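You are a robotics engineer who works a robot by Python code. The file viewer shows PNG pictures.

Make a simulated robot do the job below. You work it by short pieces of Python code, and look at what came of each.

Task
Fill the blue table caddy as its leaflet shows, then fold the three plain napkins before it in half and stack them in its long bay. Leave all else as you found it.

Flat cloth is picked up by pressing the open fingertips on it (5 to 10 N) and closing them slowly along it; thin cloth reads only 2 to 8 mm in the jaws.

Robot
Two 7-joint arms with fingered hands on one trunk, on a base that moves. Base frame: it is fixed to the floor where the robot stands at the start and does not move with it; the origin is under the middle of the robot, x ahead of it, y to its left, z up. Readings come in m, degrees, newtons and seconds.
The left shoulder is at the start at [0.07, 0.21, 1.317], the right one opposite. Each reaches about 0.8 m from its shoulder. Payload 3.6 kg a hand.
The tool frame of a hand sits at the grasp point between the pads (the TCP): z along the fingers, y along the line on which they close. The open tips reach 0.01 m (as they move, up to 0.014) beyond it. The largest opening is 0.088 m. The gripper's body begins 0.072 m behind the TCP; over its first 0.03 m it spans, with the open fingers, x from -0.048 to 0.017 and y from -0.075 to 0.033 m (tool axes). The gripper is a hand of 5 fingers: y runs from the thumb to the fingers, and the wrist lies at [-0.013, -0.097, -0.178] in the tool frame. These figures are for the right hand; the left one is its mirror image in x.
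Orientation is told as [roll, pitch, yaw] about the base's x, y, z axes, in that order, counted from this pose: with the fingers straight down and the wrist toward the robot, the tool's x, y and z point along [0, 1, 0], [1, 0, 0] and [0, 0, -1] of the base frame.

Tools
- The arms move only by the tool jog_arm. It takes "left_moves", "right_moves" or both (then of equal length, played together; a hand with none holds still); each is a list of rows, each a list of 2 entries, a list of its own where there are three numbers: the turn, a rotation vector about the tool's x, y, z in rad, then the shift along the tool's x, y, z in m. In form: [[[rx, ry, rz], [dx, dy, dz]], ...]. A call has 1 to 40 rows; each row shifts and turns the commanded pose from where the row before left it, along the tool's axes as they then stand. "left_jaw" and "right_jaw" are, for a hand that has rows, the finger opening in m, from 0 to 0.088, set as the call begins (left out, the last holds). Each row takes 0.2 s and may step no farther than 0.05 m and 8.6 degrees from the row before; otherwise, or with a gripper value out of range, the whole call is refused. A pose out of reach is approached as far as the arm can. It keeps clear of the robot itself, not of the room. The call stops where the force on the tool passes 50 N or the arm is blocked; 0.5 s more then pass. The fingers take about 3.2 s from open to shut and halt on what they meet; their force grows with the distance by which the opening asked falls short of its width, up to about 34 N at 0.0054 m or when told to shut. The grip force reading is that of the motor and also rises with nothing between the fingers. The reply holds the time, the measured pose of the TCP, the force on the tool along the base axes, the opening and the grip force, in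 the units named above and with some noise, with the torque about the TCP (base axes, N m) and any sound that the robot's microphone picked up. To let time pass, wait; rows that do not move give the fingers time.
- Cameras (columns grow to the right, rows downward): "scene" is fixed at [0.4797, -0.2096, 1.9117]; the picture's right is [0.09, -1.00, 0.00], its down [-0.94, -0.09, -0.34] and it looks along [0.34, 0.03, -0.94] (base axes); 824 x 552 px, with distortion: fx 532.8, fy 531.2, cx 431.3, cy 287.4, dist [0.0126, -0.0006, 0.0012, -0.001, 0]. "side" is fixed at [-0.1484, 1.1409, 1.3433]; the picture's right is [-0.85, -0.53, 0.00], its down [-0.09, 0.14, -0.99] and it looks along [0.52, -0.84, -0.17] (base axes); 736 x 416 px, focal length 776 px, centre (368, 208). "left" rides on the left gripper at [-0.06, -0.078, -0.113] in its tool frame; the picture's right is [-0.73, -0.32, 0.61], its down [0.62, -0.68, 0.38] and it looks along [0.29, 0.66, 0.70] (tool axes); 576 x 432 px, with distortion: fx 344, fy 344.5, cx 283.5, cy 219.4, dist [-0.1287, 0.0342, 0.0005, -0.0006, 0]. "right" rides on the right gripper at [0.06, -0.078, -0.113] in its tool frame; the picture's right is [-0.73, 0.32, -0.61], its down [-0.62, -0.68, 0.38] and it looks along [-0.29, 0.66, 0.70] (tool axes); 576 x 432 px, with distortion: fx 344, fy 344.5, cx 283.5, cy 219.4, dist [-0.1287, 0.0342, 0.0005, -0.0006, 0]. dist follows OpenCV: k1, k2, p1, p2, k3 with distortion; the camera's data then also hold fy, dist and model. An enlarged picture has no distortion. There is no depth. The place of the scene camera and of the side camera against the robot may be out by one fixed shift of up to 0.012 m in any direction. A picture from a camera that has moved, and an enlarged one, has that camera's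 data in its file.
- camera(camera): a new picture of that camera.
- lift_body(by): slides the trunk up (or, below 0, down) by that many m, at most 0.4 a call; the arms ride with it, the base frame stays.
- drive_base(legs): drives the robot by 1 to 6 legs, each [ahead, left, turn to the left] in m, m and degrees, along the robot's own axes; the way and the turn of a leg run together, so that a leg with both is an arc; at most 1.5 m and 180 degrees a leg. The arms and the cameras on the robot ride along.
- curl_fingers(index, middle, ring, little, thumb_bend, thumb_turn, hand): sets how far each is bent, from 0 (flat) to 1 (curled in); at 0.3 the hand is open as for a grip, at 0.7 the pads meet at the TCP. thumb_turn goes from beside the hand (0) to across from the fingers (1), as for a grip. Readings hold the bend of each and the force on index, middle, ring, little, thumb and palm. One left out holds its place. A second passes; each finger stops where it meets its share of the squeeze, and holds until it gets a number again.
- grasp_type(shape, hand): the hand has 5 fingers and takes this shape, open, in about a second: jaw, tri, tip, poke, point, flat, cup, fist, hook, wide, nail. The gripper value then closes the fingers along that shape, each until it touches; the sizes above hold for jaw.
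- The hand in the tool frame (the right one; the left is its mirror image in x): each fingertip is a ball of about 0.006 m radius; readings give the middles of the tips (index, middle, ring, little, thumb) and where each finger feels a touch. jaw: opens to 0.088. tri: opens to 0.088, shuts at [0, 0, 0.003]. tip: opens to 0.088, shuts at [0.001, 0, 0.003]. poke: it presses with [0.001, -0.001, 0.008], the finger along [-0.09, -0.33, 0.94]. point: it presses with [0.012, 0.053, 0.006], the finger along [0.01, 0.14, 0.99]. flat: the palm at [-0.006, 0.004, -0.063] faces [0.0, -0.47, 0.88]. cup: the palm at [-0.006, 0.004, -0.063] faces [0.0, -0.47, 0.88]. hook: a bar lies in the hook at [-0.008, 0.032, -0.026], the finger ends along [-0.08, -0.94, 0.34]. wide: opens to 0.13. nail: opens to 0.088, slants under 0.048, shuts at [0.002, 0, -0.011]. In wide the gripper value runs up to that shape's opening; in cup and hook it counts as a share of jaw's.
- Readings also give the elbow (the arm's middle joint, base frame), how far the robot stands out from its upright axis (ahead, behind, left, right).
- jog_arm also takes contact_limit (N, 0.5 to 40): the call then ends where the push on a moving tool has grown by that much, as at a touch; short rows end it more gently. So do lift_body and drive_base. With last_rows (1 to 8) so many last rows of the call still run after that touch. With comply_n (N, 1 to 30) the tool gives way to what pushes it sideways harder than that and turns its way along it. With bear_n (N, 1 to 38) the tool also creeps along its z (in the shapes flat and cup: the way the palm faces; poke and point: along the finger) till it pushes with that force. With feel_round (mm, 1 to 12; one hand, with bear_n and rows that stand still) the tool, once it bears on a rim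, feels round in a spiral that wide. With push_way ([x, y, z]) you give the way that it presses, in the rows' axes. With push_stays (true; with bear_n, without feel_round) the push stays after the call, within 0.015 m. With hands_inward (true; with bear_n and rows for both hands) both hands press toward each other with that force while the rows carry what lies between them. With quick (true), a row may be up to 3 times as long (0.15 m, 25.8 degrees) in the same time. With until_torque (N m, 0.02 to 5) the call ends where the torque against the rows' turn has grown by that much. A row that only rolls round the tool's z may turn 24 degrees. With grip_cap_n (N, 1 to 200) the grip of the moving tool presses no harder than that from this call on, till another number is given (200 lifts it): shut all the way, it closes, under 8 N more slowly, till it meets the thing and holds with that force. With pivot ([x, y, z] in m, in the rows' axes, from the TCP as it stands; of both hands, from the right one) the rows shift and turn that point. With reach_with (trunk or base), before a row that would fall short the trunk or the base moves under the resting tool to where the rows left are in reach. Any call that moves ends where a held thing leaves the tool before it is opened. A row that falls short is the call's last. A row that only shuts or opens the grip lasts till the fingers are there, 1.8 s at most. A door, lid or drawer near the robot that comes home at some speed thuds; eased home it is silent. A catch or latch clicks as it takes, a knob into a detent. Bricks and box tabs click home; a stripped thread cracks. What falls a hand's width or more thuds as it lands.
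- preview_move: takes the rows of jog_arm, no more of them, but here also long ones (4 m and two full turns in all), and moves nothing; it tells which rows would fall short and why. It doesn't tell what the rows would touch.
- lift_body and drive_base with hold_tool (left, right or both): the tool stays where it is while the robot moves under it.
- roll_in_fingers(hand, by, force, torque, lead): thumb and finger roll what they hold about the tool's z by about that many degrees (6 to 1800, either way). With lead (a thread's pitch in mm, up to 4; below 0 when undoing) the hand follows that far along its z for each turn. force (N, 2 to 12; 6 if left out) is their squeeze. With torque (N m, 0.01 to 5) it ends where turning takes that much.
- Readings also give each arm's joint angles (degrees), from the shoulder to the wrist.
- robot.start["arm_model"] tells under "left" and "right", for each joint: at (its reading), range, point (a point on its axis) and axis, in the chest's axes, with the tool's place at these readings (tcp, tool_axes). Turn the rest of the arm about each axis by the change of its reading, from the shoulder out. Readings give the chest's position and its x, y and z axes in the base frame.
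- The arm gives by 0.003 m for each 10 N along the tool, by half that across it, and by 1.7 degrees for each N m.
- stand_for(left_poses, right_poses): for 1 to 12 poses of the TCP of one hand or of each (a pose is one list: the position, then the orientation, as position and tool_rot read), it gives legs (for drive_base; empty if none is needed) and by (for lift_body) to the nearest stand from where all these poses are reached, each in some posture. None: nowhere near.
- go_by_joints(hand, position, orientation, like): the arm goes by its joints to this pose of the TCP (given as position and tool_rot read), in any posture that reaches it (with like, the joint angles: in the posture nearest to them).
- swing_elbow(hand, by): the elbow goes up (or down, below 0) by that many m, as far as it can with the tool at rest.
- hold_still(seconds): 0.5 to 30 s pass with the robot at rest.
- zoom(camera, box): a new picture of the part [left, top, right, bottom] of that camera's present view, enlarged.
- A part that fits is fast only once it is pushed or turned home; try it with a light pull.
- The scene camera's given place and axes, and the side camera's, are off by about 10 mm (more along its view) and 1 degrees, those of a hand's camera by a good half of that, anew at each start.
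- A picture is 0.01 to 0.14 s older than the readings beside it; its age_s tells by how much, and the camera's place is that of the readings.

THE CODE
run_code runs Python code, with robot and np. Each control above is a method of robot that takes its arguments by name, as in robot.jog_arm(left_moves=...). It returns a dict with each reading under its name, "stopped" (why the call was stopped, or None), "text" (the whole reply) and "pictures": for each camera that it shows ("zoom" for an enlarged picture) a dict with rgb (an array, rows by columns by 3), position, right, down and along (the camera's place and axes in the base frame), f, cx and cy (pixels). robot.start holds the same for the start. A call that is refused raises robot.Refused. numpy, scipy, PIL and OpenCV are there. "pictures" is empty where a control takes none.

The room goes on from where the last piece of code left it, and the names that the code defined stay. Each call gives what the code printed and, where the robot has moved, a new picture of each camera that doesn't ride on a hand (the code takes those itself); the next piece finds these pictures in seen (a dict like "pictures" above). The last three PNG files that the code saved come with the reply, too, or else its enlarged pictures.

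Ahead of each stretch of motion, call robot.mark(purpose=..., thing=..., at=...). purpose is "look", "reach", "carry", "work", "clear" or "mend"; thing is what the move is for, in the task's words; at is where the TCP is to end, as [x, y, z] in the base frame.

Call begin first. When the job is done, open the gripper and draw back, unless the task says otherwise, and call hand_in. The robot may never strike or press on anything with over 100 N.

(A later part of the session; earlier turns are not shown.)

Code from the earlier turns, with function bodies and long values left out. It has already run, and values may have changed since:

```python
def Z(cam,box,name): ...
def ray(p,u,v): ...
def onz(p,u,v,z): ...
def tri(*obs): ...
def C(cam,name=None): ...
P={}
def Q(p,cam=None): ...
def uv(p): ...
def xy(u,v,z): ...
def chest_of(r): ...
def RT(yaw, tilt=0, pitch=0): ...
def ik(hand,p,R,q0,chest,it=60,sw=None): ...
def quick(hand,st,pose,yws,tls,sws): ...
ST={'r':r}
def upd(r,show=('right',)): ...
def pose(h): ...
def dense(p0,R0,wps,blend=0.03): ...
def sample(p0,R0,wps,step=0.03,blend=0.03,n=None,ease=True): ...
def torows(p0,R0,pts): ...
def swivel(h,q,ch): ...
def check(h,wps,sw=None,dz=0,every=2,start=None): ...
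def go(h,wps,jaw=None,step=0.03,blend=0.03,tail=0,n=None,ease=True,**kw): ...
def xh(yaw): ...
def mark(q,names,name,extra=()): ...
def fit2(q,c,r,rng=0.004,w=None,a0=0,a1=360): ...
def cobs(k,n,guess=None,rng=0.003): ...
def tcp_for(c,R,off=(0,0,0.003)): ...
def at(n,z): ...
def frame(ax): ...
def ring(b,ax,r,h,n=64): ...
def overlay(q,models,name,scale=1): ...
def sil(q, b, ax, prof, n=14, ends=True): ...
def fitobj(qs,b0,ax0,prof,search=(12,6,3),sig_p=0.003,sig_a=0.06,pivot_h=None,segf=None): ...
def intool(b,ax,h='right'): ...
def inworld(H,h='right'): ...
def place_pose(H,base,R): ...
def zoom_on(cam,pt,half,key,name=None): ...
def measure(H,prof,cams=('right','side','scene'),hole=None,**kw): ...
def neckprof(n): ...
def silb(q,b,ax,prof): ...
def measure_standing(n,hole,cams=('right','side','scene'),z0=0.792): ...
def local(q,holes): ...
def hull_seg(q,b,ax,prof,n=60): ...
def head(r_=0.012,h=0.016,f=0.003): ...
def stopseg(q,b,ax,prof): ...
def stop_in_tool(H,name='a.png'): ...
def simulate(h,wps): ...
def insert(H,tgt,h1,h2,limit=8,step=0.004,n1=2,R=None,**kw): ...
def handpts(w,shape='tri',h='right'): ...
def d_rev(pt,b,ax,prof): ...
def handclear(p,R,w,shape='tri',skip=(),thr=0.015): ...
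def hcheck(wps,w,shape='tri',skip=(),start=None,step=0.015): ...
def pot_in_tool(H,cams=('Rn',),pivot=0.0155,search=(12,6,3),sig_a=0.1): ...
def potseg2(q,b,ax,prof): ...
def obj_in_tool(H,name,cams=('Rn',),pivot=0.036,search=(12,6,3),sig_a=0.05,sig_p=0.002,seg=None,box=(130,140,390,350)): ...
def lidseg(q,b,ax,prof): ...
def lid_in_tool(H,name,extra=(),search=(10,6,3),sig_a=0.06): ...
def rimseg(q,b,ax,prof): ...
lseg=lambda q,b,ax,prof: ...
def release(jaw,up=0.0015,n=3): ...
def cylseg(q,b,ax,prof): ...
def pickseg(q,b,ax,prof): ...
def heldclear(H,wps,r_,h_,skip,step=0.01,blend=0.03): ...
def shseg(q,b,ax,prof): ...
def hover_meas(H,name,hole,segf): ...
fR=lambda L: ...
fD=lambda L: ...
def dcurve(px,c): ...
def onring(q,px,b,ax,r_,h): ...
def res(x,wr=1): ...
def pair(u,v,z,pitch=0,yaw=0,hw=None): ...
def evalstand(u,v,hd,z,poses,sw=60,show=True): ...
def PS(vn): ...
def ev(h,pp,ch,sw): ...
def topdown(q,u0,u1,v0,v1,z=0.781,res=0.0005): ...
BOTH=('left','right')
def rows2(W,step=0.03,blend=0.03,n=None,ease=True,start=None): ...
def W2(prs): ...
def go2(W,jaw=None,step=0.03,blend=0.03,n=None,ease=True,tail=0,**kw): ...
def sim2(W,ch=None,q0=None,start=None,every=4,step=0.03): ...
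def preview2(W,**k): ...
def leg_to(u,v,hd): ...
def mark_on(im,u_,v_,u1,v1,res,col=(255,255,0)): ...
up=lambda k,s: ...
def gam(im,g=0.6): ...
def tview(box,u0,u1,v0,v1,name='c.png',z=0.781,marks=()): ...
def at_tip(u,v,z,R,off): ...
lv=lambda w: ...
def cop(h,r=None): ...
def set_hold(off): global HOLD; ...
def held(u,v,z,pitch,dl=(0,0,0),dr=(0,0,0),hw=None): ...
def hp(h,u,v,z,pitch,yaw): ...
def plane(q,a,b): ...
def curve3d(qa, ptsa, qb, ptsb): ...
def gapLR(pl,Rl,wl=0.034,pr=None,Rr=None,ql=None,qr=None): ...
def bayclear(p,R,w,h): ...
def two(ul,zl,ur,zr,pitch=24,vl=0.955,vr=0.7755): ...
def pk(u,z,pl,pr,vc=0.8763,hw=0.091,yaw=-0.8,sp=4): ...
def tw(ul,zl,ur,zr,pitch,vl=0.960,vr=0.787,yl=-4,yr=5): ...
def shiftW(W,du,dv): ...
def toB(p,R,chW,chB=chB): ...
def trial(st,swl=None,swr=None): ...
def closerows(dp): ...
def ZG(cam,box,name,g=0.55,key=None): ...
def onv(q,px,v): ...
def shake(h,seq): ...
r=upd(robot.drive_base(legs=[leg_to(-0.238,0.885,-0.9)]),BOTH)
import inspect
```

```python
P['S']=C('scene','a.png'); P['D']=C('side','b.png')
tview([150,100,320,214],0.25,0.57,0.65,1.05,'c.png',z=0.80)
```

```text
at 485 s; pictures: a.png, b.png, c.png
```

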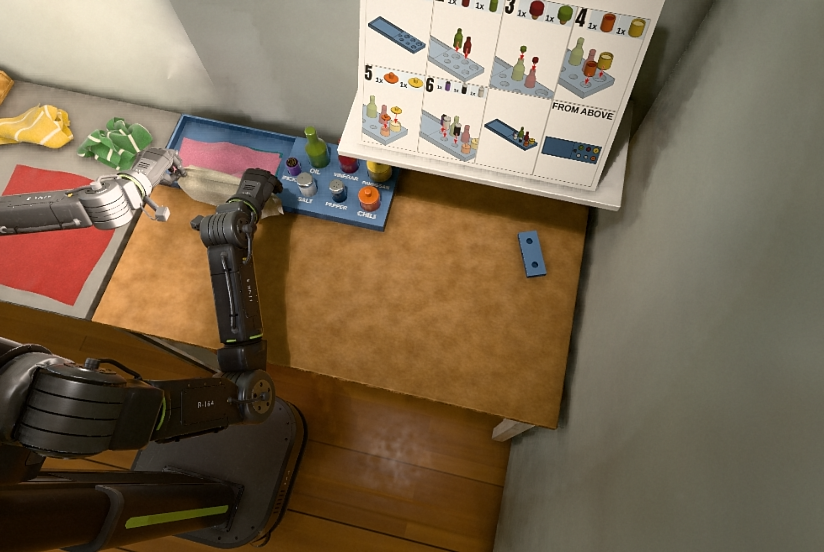

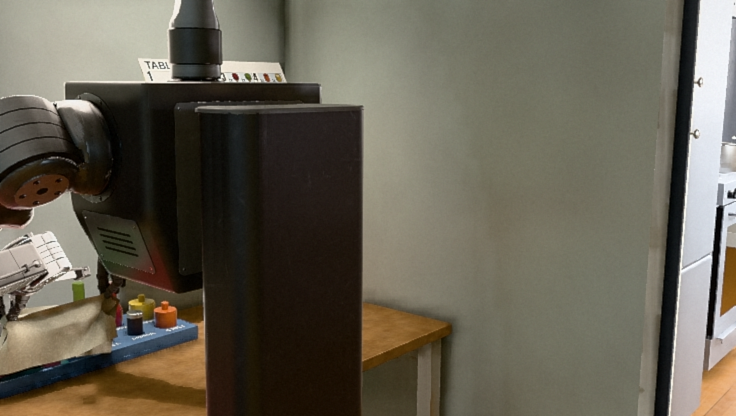

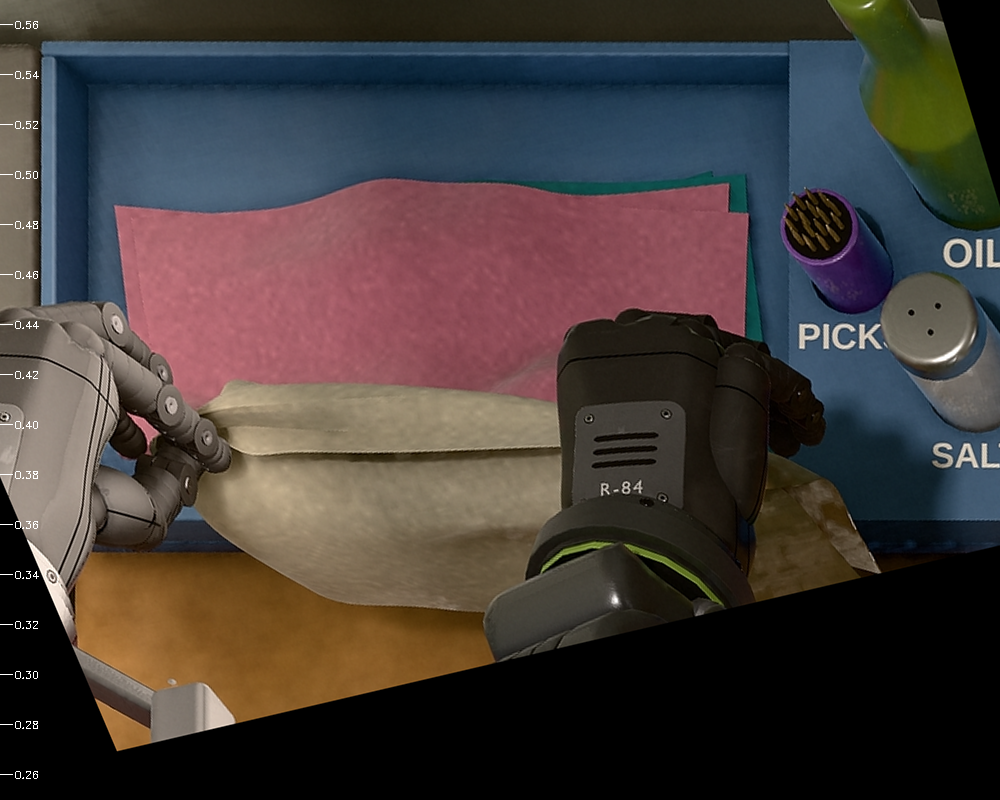

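```python
ZG('left',[0,0,576,432],'a.png',0.7,'L'); ZG('right',[0,0,576,432],'b.png',0.7,'R'); ZG('side',[0,220,260,416],'c.png',0.7,'D')
```

```text
at 485 s; pictures: a.png, b.png, c.png
```

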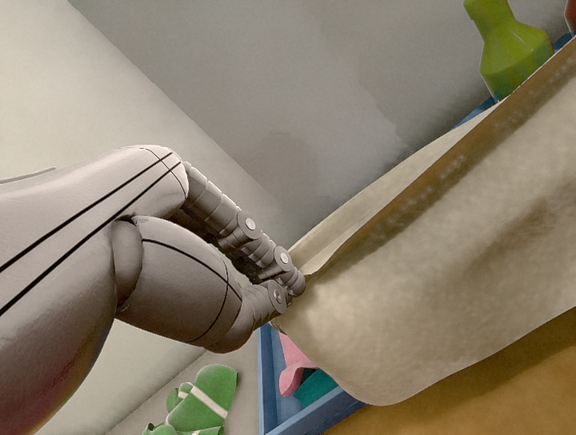

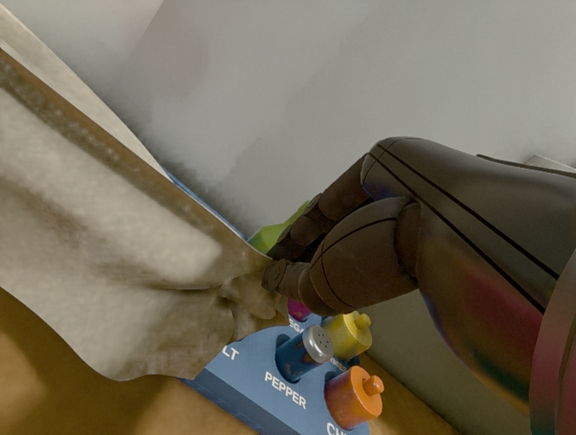

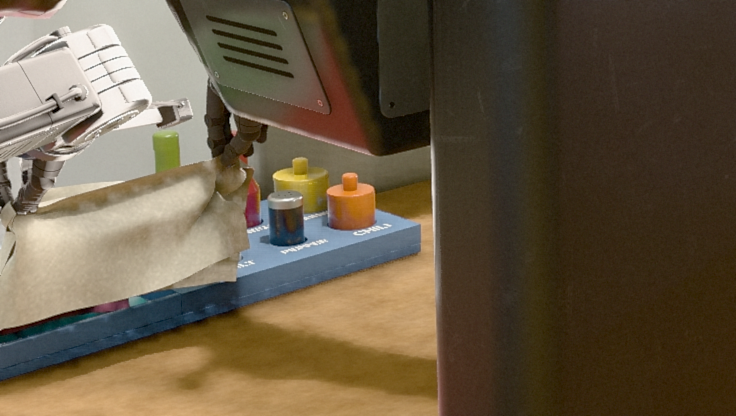

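```python
VL,VR=0.967,0.784
def t3(u,z,pitch,vl=VL,vr=VR): return tw(u,z,u,z,pitch,vl=vl,vr=vr,yl=-3,yr=4)
WA=W2([t3(0.300,0.928,23,0.935,0.752),t3(0.288,0.906,21),t3(0.345,0.894,18),t3(0.40,0.882,16)])
q=sim2(WA,step=0.02,every=2)
preview2(WA,step=0.02)
ch=chest_of(ST['r'])
st={h:WA[h][-1] for h in BOTH}
for by in (-0.11,-0.14):
    ch2=(ch[0]+np.array([0,0,by]),)+tuple(ch[1:])
    q2={h:ik(h,*st[h],q[h],ch2)[0] for h in BOTH}
    WB=W2([t3(0.45,0.866,12),t3(0.485,0.847,8),t3(0.503,0.830,6)])
    print('by',by); sim2(WB,ch=ch2,q0=q2,start=st,step=0.02,every=2)
for h in BOTH:
    print(h,bayclear(*WB[h][-1],0.0,h),bayclear(*WB[h][-1],0.025,h))
```

```text
0 | l [0.32, 0.89, 0.94] e0.000 [47, 23, -75, 100, -7, -73, 77] sw61 wall0.29 sh0.34 | r [0.32, 0.7, 0.94] e0.000 [9, 15, -16, 109, 1, -55, 19] sw20 wall0.29 sh0.18 gap0.028
 2 | l [0.31, 0.92, 0.93] e0.000 [45, 29, -75, 105, -8, -72, 78] sw63 wall0.30 sh0.37 | r [0.31, 0.73, 0.93] e0.000 [7, 12, -18, 111, -5, -56, 20] sw16 wall0.30 sh0.21 gap0.029
 4 | l [0.29, 0.95, 0.92] e0.000 [42, 35, -75, 109, -8, -70, 79] sw66 wall0.32 sh0.41 | r [0.29, 0.77, 0.92] e0.000 [5, 7, -21, 110, -11, -56, 22] sw11 wall0.32 sh0.25 gap0.029
 6 | l [0.3, 0.97, 0.9] e0.000 [43, 37, -75, 106, -5, -65, 79] sw68 wall0.30 sh0.42 | r [0.3, 0.78, 0.9] e0.000 [7, 5, -23, 105, -13, -56, 23] sw9 wall0.30 sh0.26 gap0.028
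 8 | l [0.34, 0.97, 0.89] e0.000 [46, 33, -74, 96, 0, -60, 76] sw69 wall0.26 sh0.41 | r [0.34, 0.78, 0.89] e0.000 [15, 3, -22, 95, -10, -55, 22] sw10 wall0.26 sh0.24 gap0.028
10 | l [0.38, 0.97, 0.89] e0.000 [50, 29, -74, 85, 5, -54, 72] sw70 wall0.22 sh0.40 | r [0.38, 0.78, 0.89] e0.000 [22, 2, -21, 84, -7, -52, 21] sw11 wall0.22 sh0.23 gap0.027
12 | l [0.4, 0.97, 0.88] e0.000 [51, 26, -75, 79, 7, -51, 70] sw70 wall0.20 sh0.40 | r [0.4, 0.78, 0.88] e0.000 [26, 1, -21, 77, -7, -50, 21] sw11 wall0.20 sh0.22 gap0.027
every row is in reach
left fingertips at the last pose, as now bent (base frame): [[1.114, 0.443, 0.88], [1.129, 0.454, 0.883], [1.123, 0.47, 0.881], [1.124, 0.483, 0.892], [1.116, 0.451, 0.883]]
right fingertips at the last pose, as now bent (base frame): [[1.102, 0.268, 0.881], [1.098, 0.257, 0.882], [1.093, 0.243, 0.883], [1.091, 0.23, 0.893], [1.092, 0.266, 0.881]]
by -0.11
 0 | l [0.41, 0.97, 0.88] e0.000 [60, 30, -71, 90, 20, -63, 63] sw70 wall0.20 sh0.40 | r [0.41, 0.78, 0.88] e0.000 [32, 1, -20, 89, -2, -68, 17] sw12 wall0.20 sh0.22 gap0.027
 2 | l [0.44, 0.97, 0.87] e0.000 [63, 26, -72, 78, 24, -58, 58] sw70 wall0.16 sh0.40 | r [0.44, 0.78, 0.87] e0.000 [39, 0, -19, 77, -1, -65, 16] sw12 wall0.16 sh0.21 gap0.027
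 4 | l [0.47, 0.97, 0.85] e0.000 [66, 18, -72, 61, 32, -52, 50] sw70 wall0.12 sh0.40 | r [0.47, 0.78, 0.85] e0.000 [47, -2, -19, 59, 2, -59, 15] sw13 wall0.12 sh0.21 gap0.026
 6 | l [0.5, 0.97, 0.83] e0.000 [68, 9, -72, 40, 39, -45, 39] sw69 wall0.09 sh0.41 | r [0.5, 0.78, 0.83] e0.000 [57, -5, -18, 36, 3, -50, 13] sw13 wall0.09 sh0.21 gap0.025
 7 | l [0.5, 0.97, 0.83] e0.000 [69, 7, -71, 35, 41, -44, 36] sw68 wall0.08 sh0.41 | r [0.5, 0.78, 0.83] e0.000 [60, -6, -18, 30, 4, -47, 13] sw13 wall0.08 sh0.21 gap0.025
by -0.14
 0 | l [0.41, 0.97, 0.88] e0.000 [63, 31, -70, 92, 23, -66, 62] sw70 wall0.20 sh0.40 | r [0.41, 0.78, 0.88] e0.000 [35, 1, -20, 91, -2, -73, 17] sw12 wall0.20 sh0.22 gap0.027
 2 | l [0.44, 0.97, 0.87] e0.000 [65, 26, -70, 81, 27, -62, 57] sw70 wall0.16 sh0.40 | r [0.44, 0.78, 0.87] e0.000 [41, 0, -19, 79, 0, -69, 16] sw12 wall0.16 sh0.21 gap0.027
 4 | l [0.47, 0.97, 0.85] e0.000 [68, 20, -71, 64, 33, -56, 48] sw69 wall0.12 sh0.40 | r [0.47, 0.78, 0.85] e0.000 [49, -2, -18, 62, 2, -64, 14] sw12 wall0.12 sh0.21 gap0.026
 6 | l [0.5, 0.97, 0.83] e0.000 [70, 11, -70, 45, 40, -50, 39] sw68 wall0.09 sh0.41 | r [0.5, 0.78, 0.83] e0.000 [58, -5, -18, 42, 4, -56, 13] sw13 wall0.09 sh0.21 gap0.025
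 7 | l [0.5, 0.97, 0.83] e0.000 [70, 10, -70, 41, 41, -48, 37] sw68 wall0.08 sh0.41 | r [0.5, 0.78, 0.83] e0.000 [60, -5, -17, 37, 4, -54, 13] sw13 wall0.08 sh0.21 gap0.025
left (0.0264, 'ring', 'left') (0.018, 'ring', 'far')
right (0.0269, 'ring', 'far') (0.0177, 'ring', 'far')
at 485 s; pictures: scene, side
```

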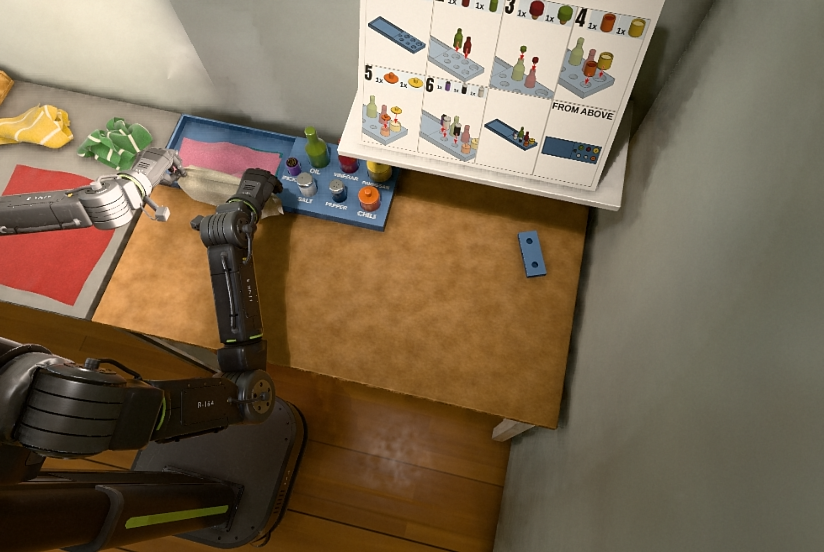

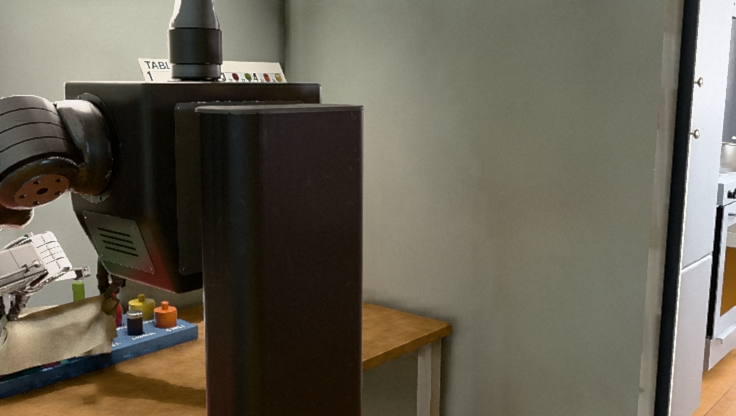

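```python
robot.mark(purpose='carry',thing='white napkin',at=xy(0.288,VR,0.906).tolist())
go2(W2([t3(0.297,0.932,23,0.935,0.752),t3(0.288,0.906,21)]),step=0.016,tail=1)
ZG('left',[0,0,576,432],'a.png',0.7,'L'); ZG('right',[0,0,576,432],'b.png',0.7,'R'); ZG('side',[0,240,220,416],'c.png',0.7,'D')
```

```text
left uvz [0.2874 0.9667 0.9063] rot [-0.1, -20.9, -10.7] F [-0.2, -0.2, -1.3] w 0.0022 g 14.5 q [40.5, 38.3, -74.6, 110.5, -7.8, -67.7, 79.4] elbow [0.006 1.249 1.074]
right uvz [0.2872 0.7837 0.9063] rot [0.1, -21.3, -3.7] F [0.1, 1.2, 0.3] w 0.0 g 14.7 q [8.3, 13.8, -31.1, 109.4, -13.9, -58.4, 35.0] elbow [-0.107  0.603  0.971]
["left joints allow a turn about the tool's z of: [80.0, -50.0]", "right joints allow a turn about the tool's z of: [40.0, -260.0]"]
   left err mm [-0.6 -0.3  0.3] deg 0.1 sw 67
   right err mm [-0.8 -0.3  0.3] deg 0.3 sw 20
   chest [-0.2389  0.8745  1.2653]
at 488 s; pictures: scene, side, a.png, b.png, c.png
```

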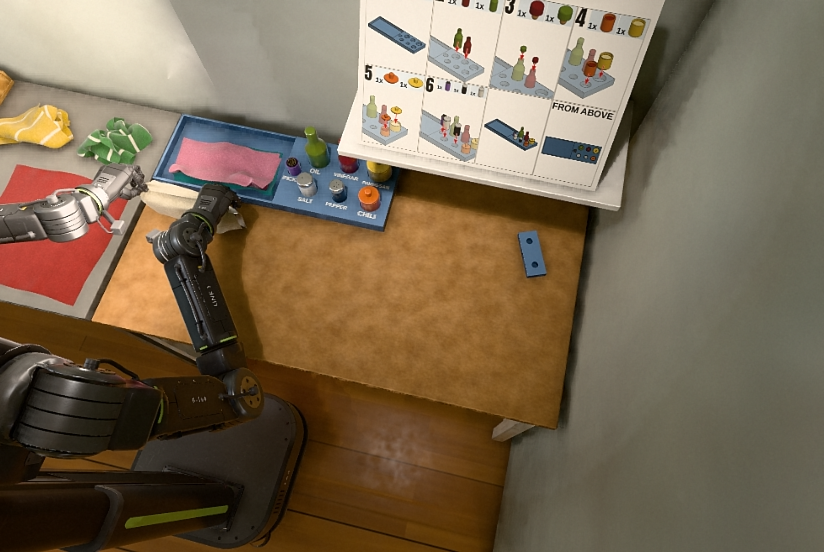

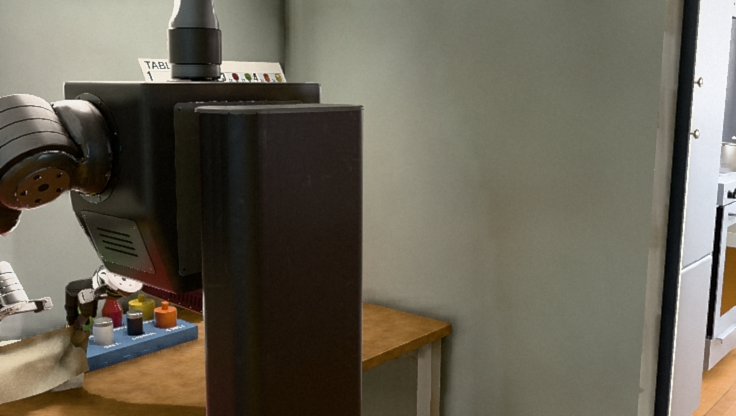

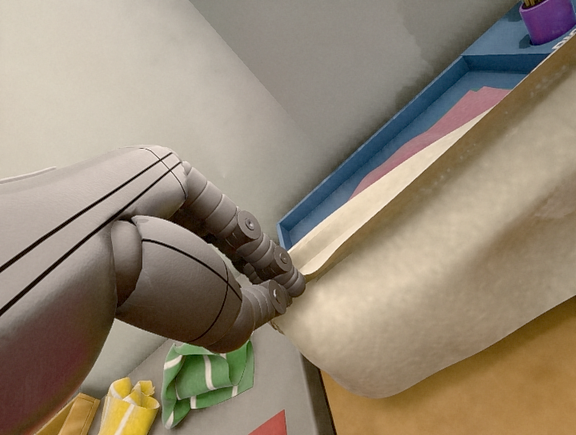

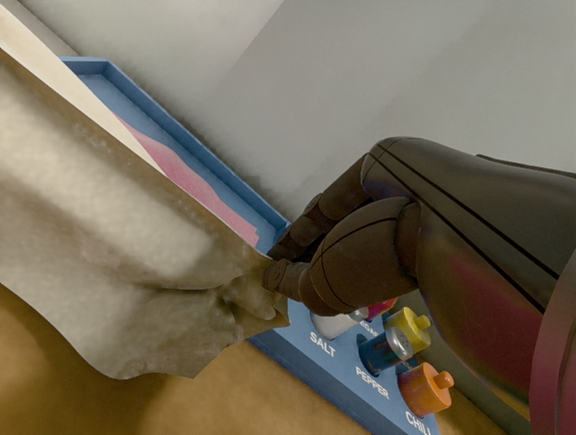

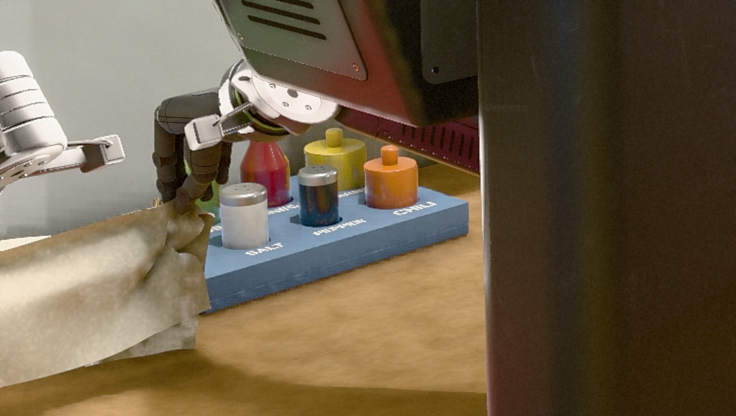

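```python
ZG('scene',[115,110,305,237],'a.png',0.8,'S1')
tview([120,110,310,237],0.24,0.57,0.69,1.05,'b.png',z=0.81)
```

```text
at 489 s; pictures: a.png, b.png
```

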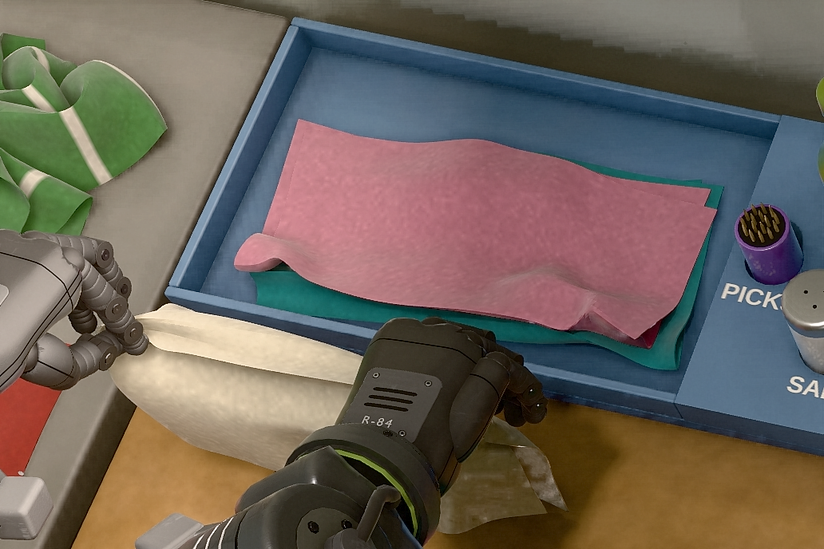

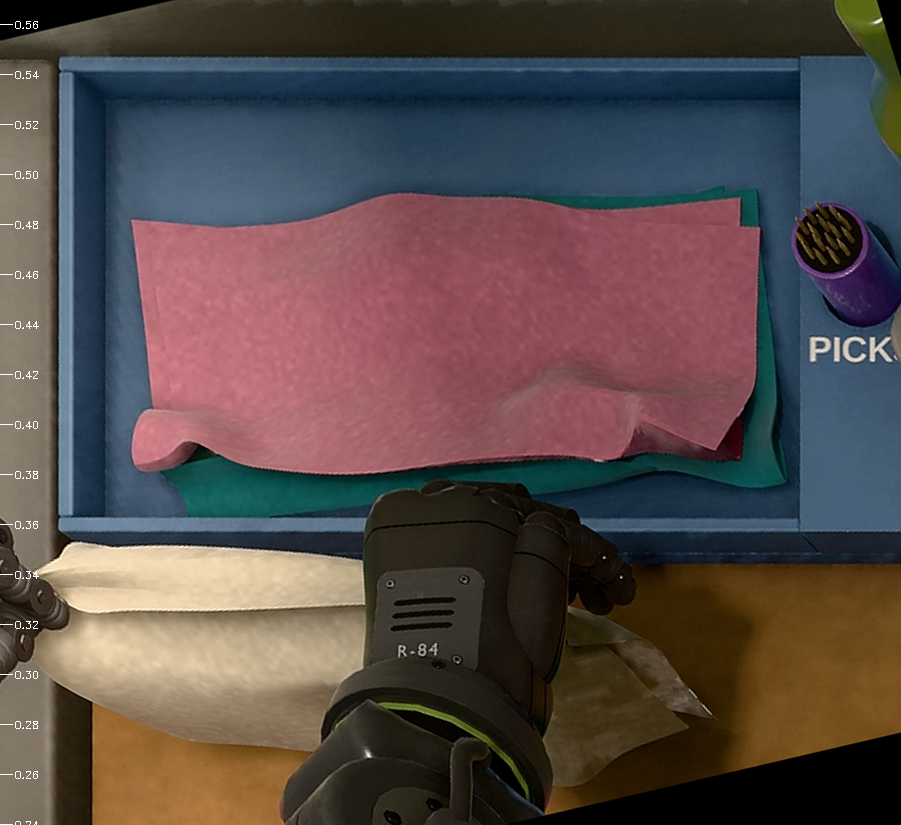

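```python
robot.mark(purpose='carry',thing='white napkin',at=xy(0.40,VR,0.884).tolist())
go2(W2([t3(0.345,0.896,18),t3(0.40,0.884,16)]),step=0.014)
r=upd(robot.lift_body(by=-0.13,hold_tool='both'),BOTH)
ZG('scene',[115,110,305,237],'a.png',0.8,'S1');ZG('left',[0,0,576,432],'b.png',0.7,'L'); ZG('right',[0,0,576,432],'c.png',0.7,'R')
```

```text
left uvz [0.4003 0.9664 0.8846] rot [-0.1, -16.0, -10.8] F [0.1, -0.5, -1.2] w 0.0022 g 15.4 q [50.8, 27.0, -73.7, 80.1, 7.0, -51.7, 69.8] elbow [0.059 1.195 1.091]
right uvz [0.3999 0.7842 0.8837] rot [0.1, -16.0, -3.8] F [0.2, 1.2, 0.6] w 0.0 g 15.5 q [31.0, 11.5, -37.0, 78.4, -2.0, -51.7, 36.7] elbow [0.002 0.617 1.017]
["left joints allow a turn about the tool's z of: [40.0, -60.0]", "right joints allow a turn about the tool's z of: [70.0, -100.0]"]
   left err mm [ 0.3 -0.6  0.6] deg 0.2 sw 69
   right err mm [-0.1  0.2 -0.3] deg 0.1 sw 30
   chest [-0.2377  0.8744  1.2654]
left uvz [0.4004 0.9666 0.8851] rot [-0.1, -16.0, -10.8] F [0.2, 0.0, -0.5] w 0.0022 g 14.8 q [62.0, 32.1, -70.3, 94.8, 21.2, -66.4, 62.9] elbow [0.079 1.22  1.014]
right uvz [0.4003 0.784  0.884 ] rot [0.1, -16.0, -3.8] F [0.5, 0.9, 0.4] w 0.0 g 15.0 q [39.5, 13.4, -34.6, 93.1, 6.3, -72.3, 32.2] elbow [0.035 0.605 0.917]
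at 494 s; pictures: scene, side, a.png, b.png, c.png
```

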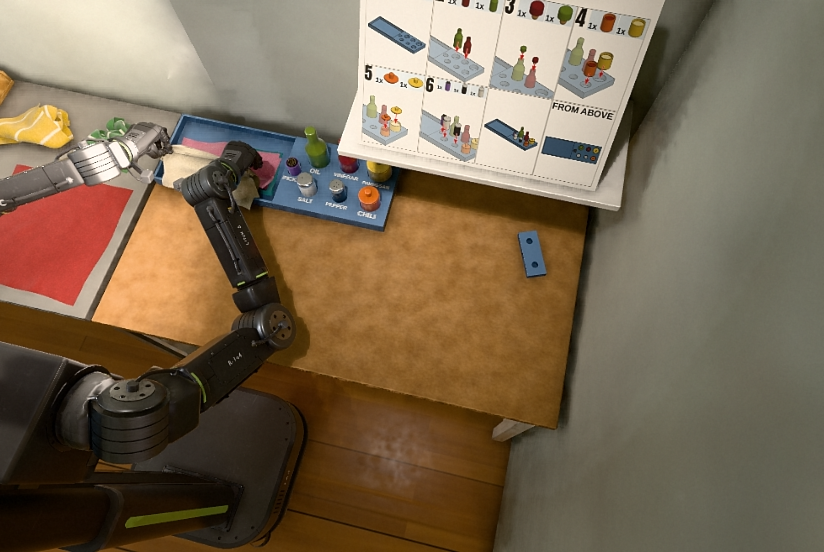

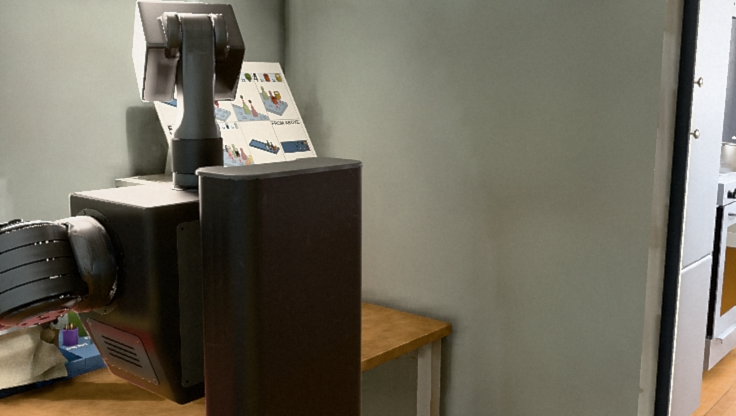

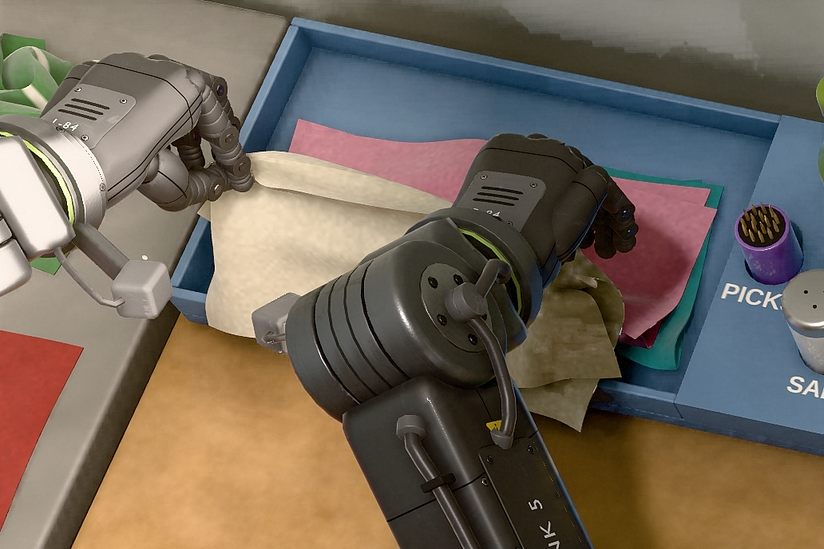

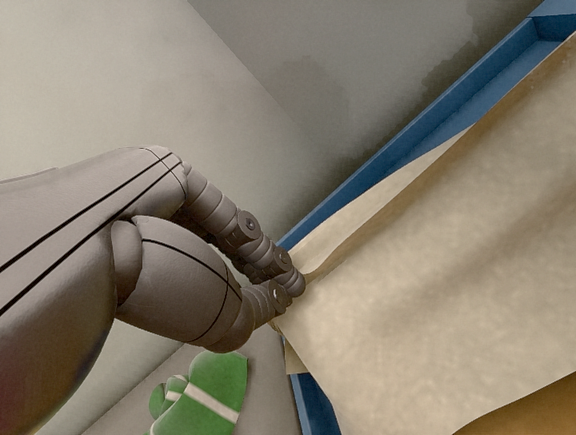

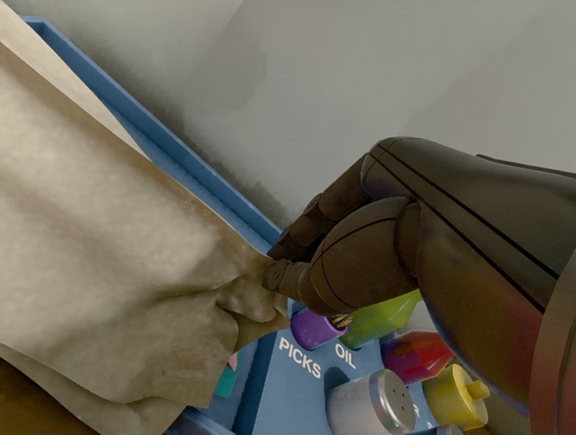

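```python
ZG('left',[230,260,420,402],'a.png',0.7,'L2'); ZG('scene',[145,132,205,172],'b.png',0.8,'S2'); ZG('right',[100,240,340,420],'c.png',0.6,'R2')
```

```text
at 494 s; pictures: a.png, b.png, c.png
```

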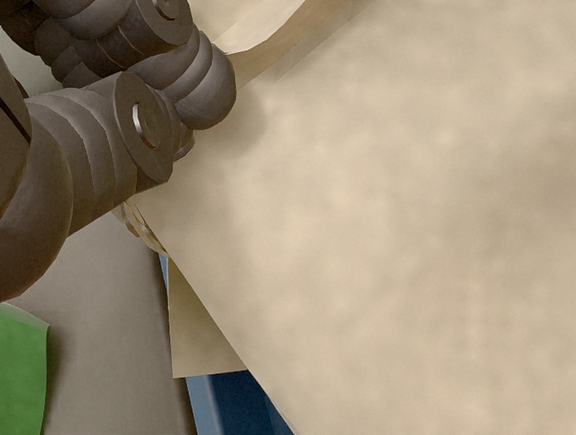

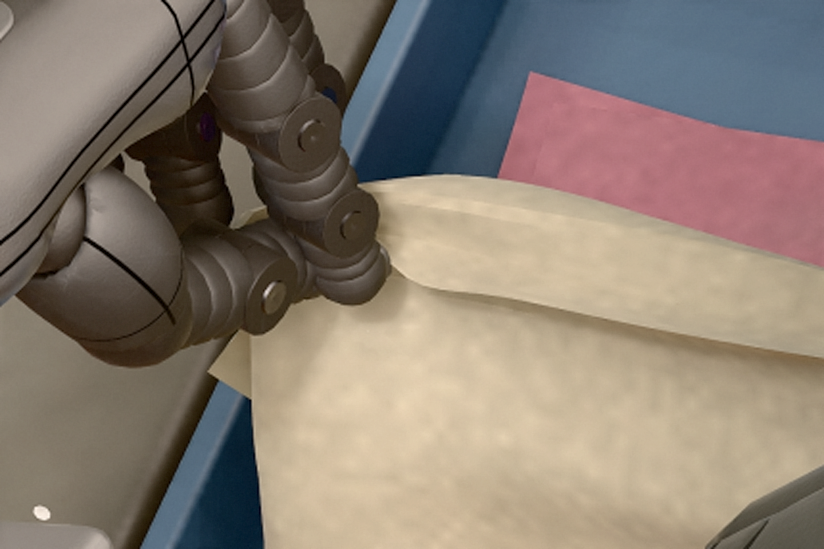

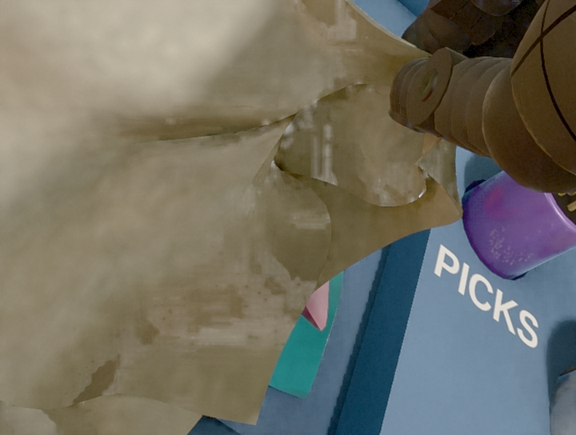

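```python
def T(*o):
    X,e=tri(*[(Q(k),a,b) for k,a,b in o]); print(uv(X).round(4),np.round(e,4)); return X
T(('L2',173,377),('S2',207,371))
T(('R2',257,424),('S1',621,377))
T(('R2',461,218),('S1',621,295))
for z in (0.79,0.80,0.81): print(z,uv(onz(Q('S1'),583,431,z)).round(3),uv(onz(Q('S1'),207,325,z)).round(3))
ZG('side',[0,310,130,400],'a.png',0.7,'D')
ZG('scene',[215,160,275,215],'b.png',0.6,'S3')
```

```text
[0.3976 1.0113 0.836 ] [0.0007 0.0007]
[0.3631 0.7607 0.8154] [0.0001 0.0001]
[0.3911 0.7561 0.8633] [0.0035 0.0035]
0.79 [0.338 0.782 0.79 ] [0.354 1.009 0.79 ]
0.8 [0.334 0.777 0.8  ] [0.349 1.002 0.8  ]
0.81 [0.33  0.772 0.81 ] [0.345 0.996 0.81 ]
at 494 s; pictures: a.png, b.png
```

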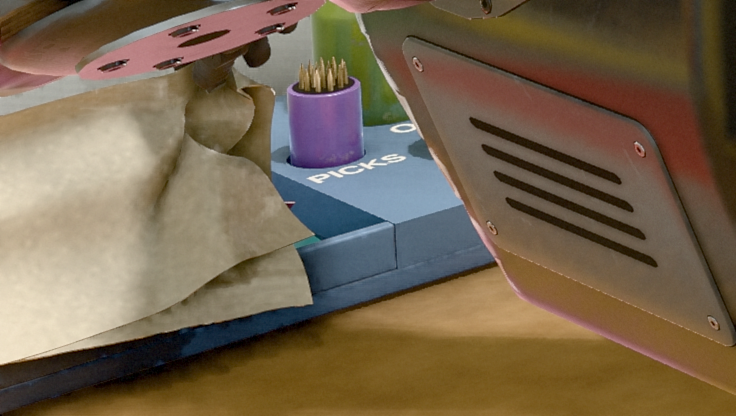

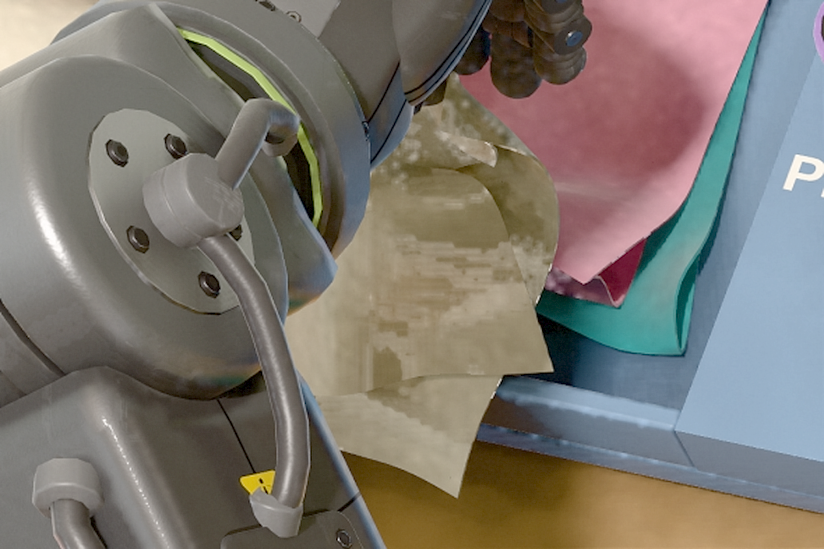

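```python
def edge3(k1,a1,b1,k2,a2,b2):
    o1,d1=ray(Q(k1),*a1);_,e1=ray(Q(k1),*b1); o2,d2=ray(Q(k2),*a2);_,e2=ray(Q(k2),*b2)
    n2=np.cross(d2,e2); t=(o2-o1)@n2/(e1@n2); X=o1+t*e1
    n1=np.cross(d1,e1); t=(o1-o2)@n1/(e2@n1); Y=o2+t*e2
    print(uv(X).round(4),uv(Y).round(4),'angle %.0f'%np.degrees(np.arccos(abs(n1@n2)/np.linalg.norm(n1)/np.linalg.norm(n2))))
edge3('L2',(173,377),(168,258),'S2',(207,371),(238,332))
edge3('L2',(173,377),(246,369),'S2',(207,371),(251,398))
print(uv(Q('L2')['position']),uv(Q('S2')['position']))
ZG('left',[255,290,325,342],'a.png',0.6,'L3'); ZG('scene',[150,138,180,158],'b.png',0.7,'S4')
```

```text
[0.3901 0.9848 0.8686] [0.3895 0.9855 0.8681] angle 2
[0.3969 1.0026 0.8271] [0.3973 1.0056 0.8296] angle 9
[0.2969 0.9142 0.9703] [-0.1513  0.2321  1.9225]
at 494 s; pictures: a.png, b.png
```

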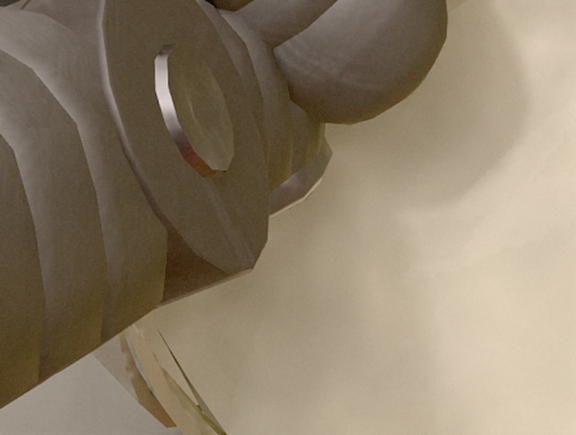

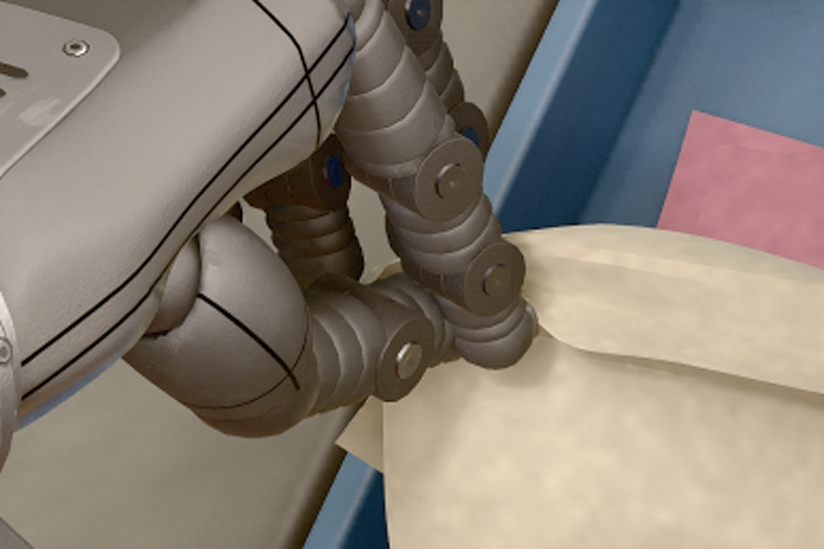

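```python
VL,VR=0.959,0.776
def t3(u,z,pitch,vl=None,vr=None): return tw(u,z,u,z,pitch,vl=vl or VL,vr=vr or VR,yl=-3,yr=4)
robot.mark(purpose='carry',thing='white napkin',at=xy(0.478,VR,0.853).tolist())
go2(W2([t3(0.445,0.869,13),t3(0.478,0.853,10)]),step=0.010)
ZG('scene',[135,100,315,220],'a.png',0.8,'S1');ZG('left',[0,0,576,432],'b.png',0.7,'L'); ZG('right',[0,0,576,432],'c.png',0.7,'R')
```

```text
left uvz [0.4781 0.9593 0.8532] rot [0.2, -10.4, -10.8] F [0.1, -0.1, -0.2] w 0.0022 g 14.8 q [66.6, 18.1, -70.0, 62.4, 30.6, -54.6, 49.2] elbow [0.111 1.149 1.025]
right uvz [0.4777 0.7755 0.8519] rot [0.0, -9.8, -3.6] F [0.4, 1.4, 0.3] w 0.0 g 15.0 q [53.4, 8.0, -37.6, 60.8, 15.1, -59.8, 26.6] elbow [0.085 0.635 0.971]
["left joints allow a turn about the tool's z of: [60.0, -60.0]", "right joints allow a turn about the tool's z of: [60.0, -50.0]"]
   left err mm [0.1 0.3 0.2] deg 0.5 sw 68
   right err mm [-0.3 -0.5 -1.1] deg 0.2 sw 35
   chest [-0.2374  0.8743  1.1355]
at 496 s; pictures: scene, side, a.png, b.png, c.png
```

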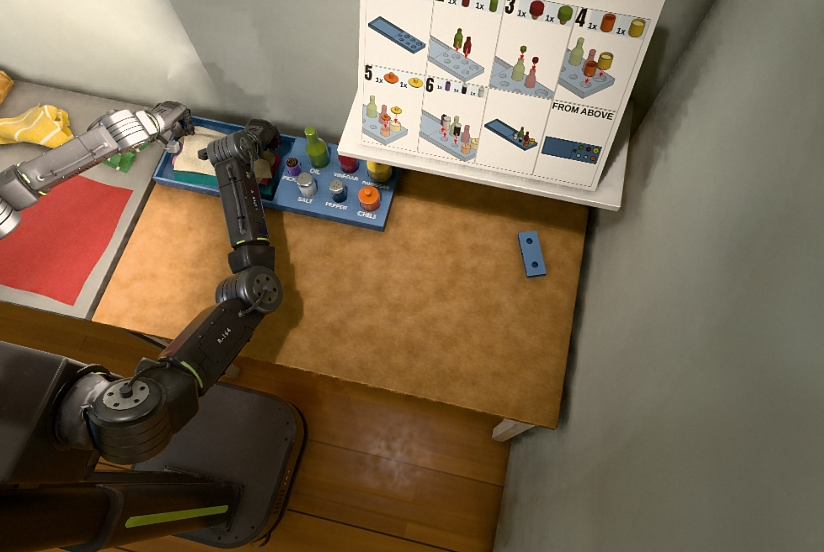

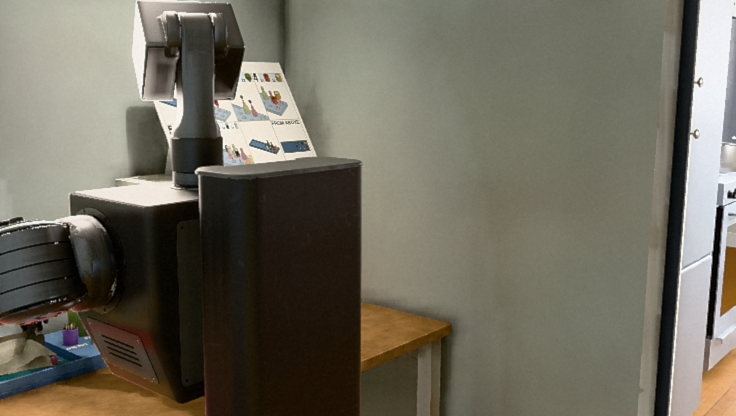

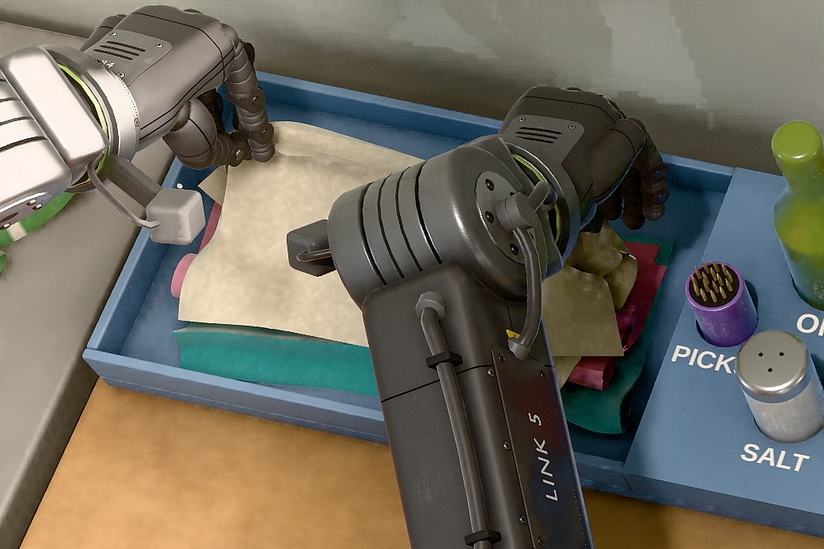

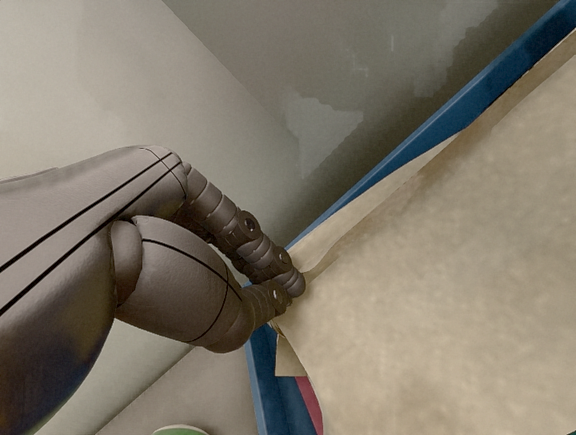

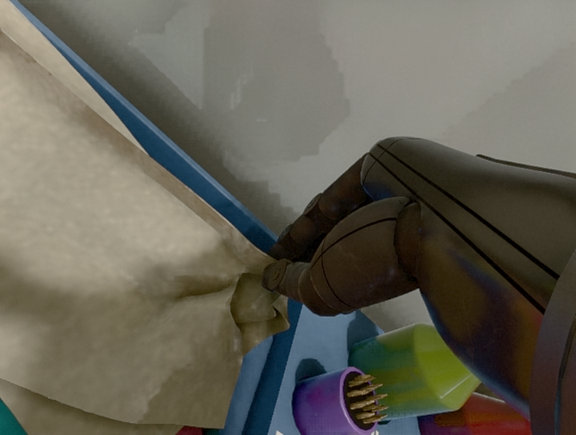

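```python
ZG('left',[220,270,400,405],'a.png',0.8,'L2'); ZG('scene',[165,118,225,158],'b.png',0.9,'S2'); ZG('side',[0,320,130,400],'c.png',0.6,'D')
T(('L',275,376),('S1',199,186))
for z in (0.795,0.80,0.81,0.82): print(z,uv(onz(Q('S1'),199,186,z)).round(3),uv(onz(Q('L'),275,376,z)).round(3),'top corner',uv(onz(Q('S1'),178,320,z)).round(3))
```

```text
[0.4605 0.9959 0.8269] [0.0009 0.0009]
0.795 [0.479 1.017 0.795] [0.48  1.021 0.795] top corner [0.397 0.996 0.795]
0.8 [0.476 1.014 0.8  ] [0.477 1.017 0.8  ] top corner [0.395 0.993 0.8  ]
0.81 [0.47  1.007 0.81 ] [0.471 1.009 0.81 ] top corner [0.39  0.986 0.81 ]
0.82 [0.465 1.    0.82 ] [0.464 1.002 0.82 ] top corner [0.385 0.979 0.82 ]
at 496 s; pictures: a.png, b.png, c.png
```

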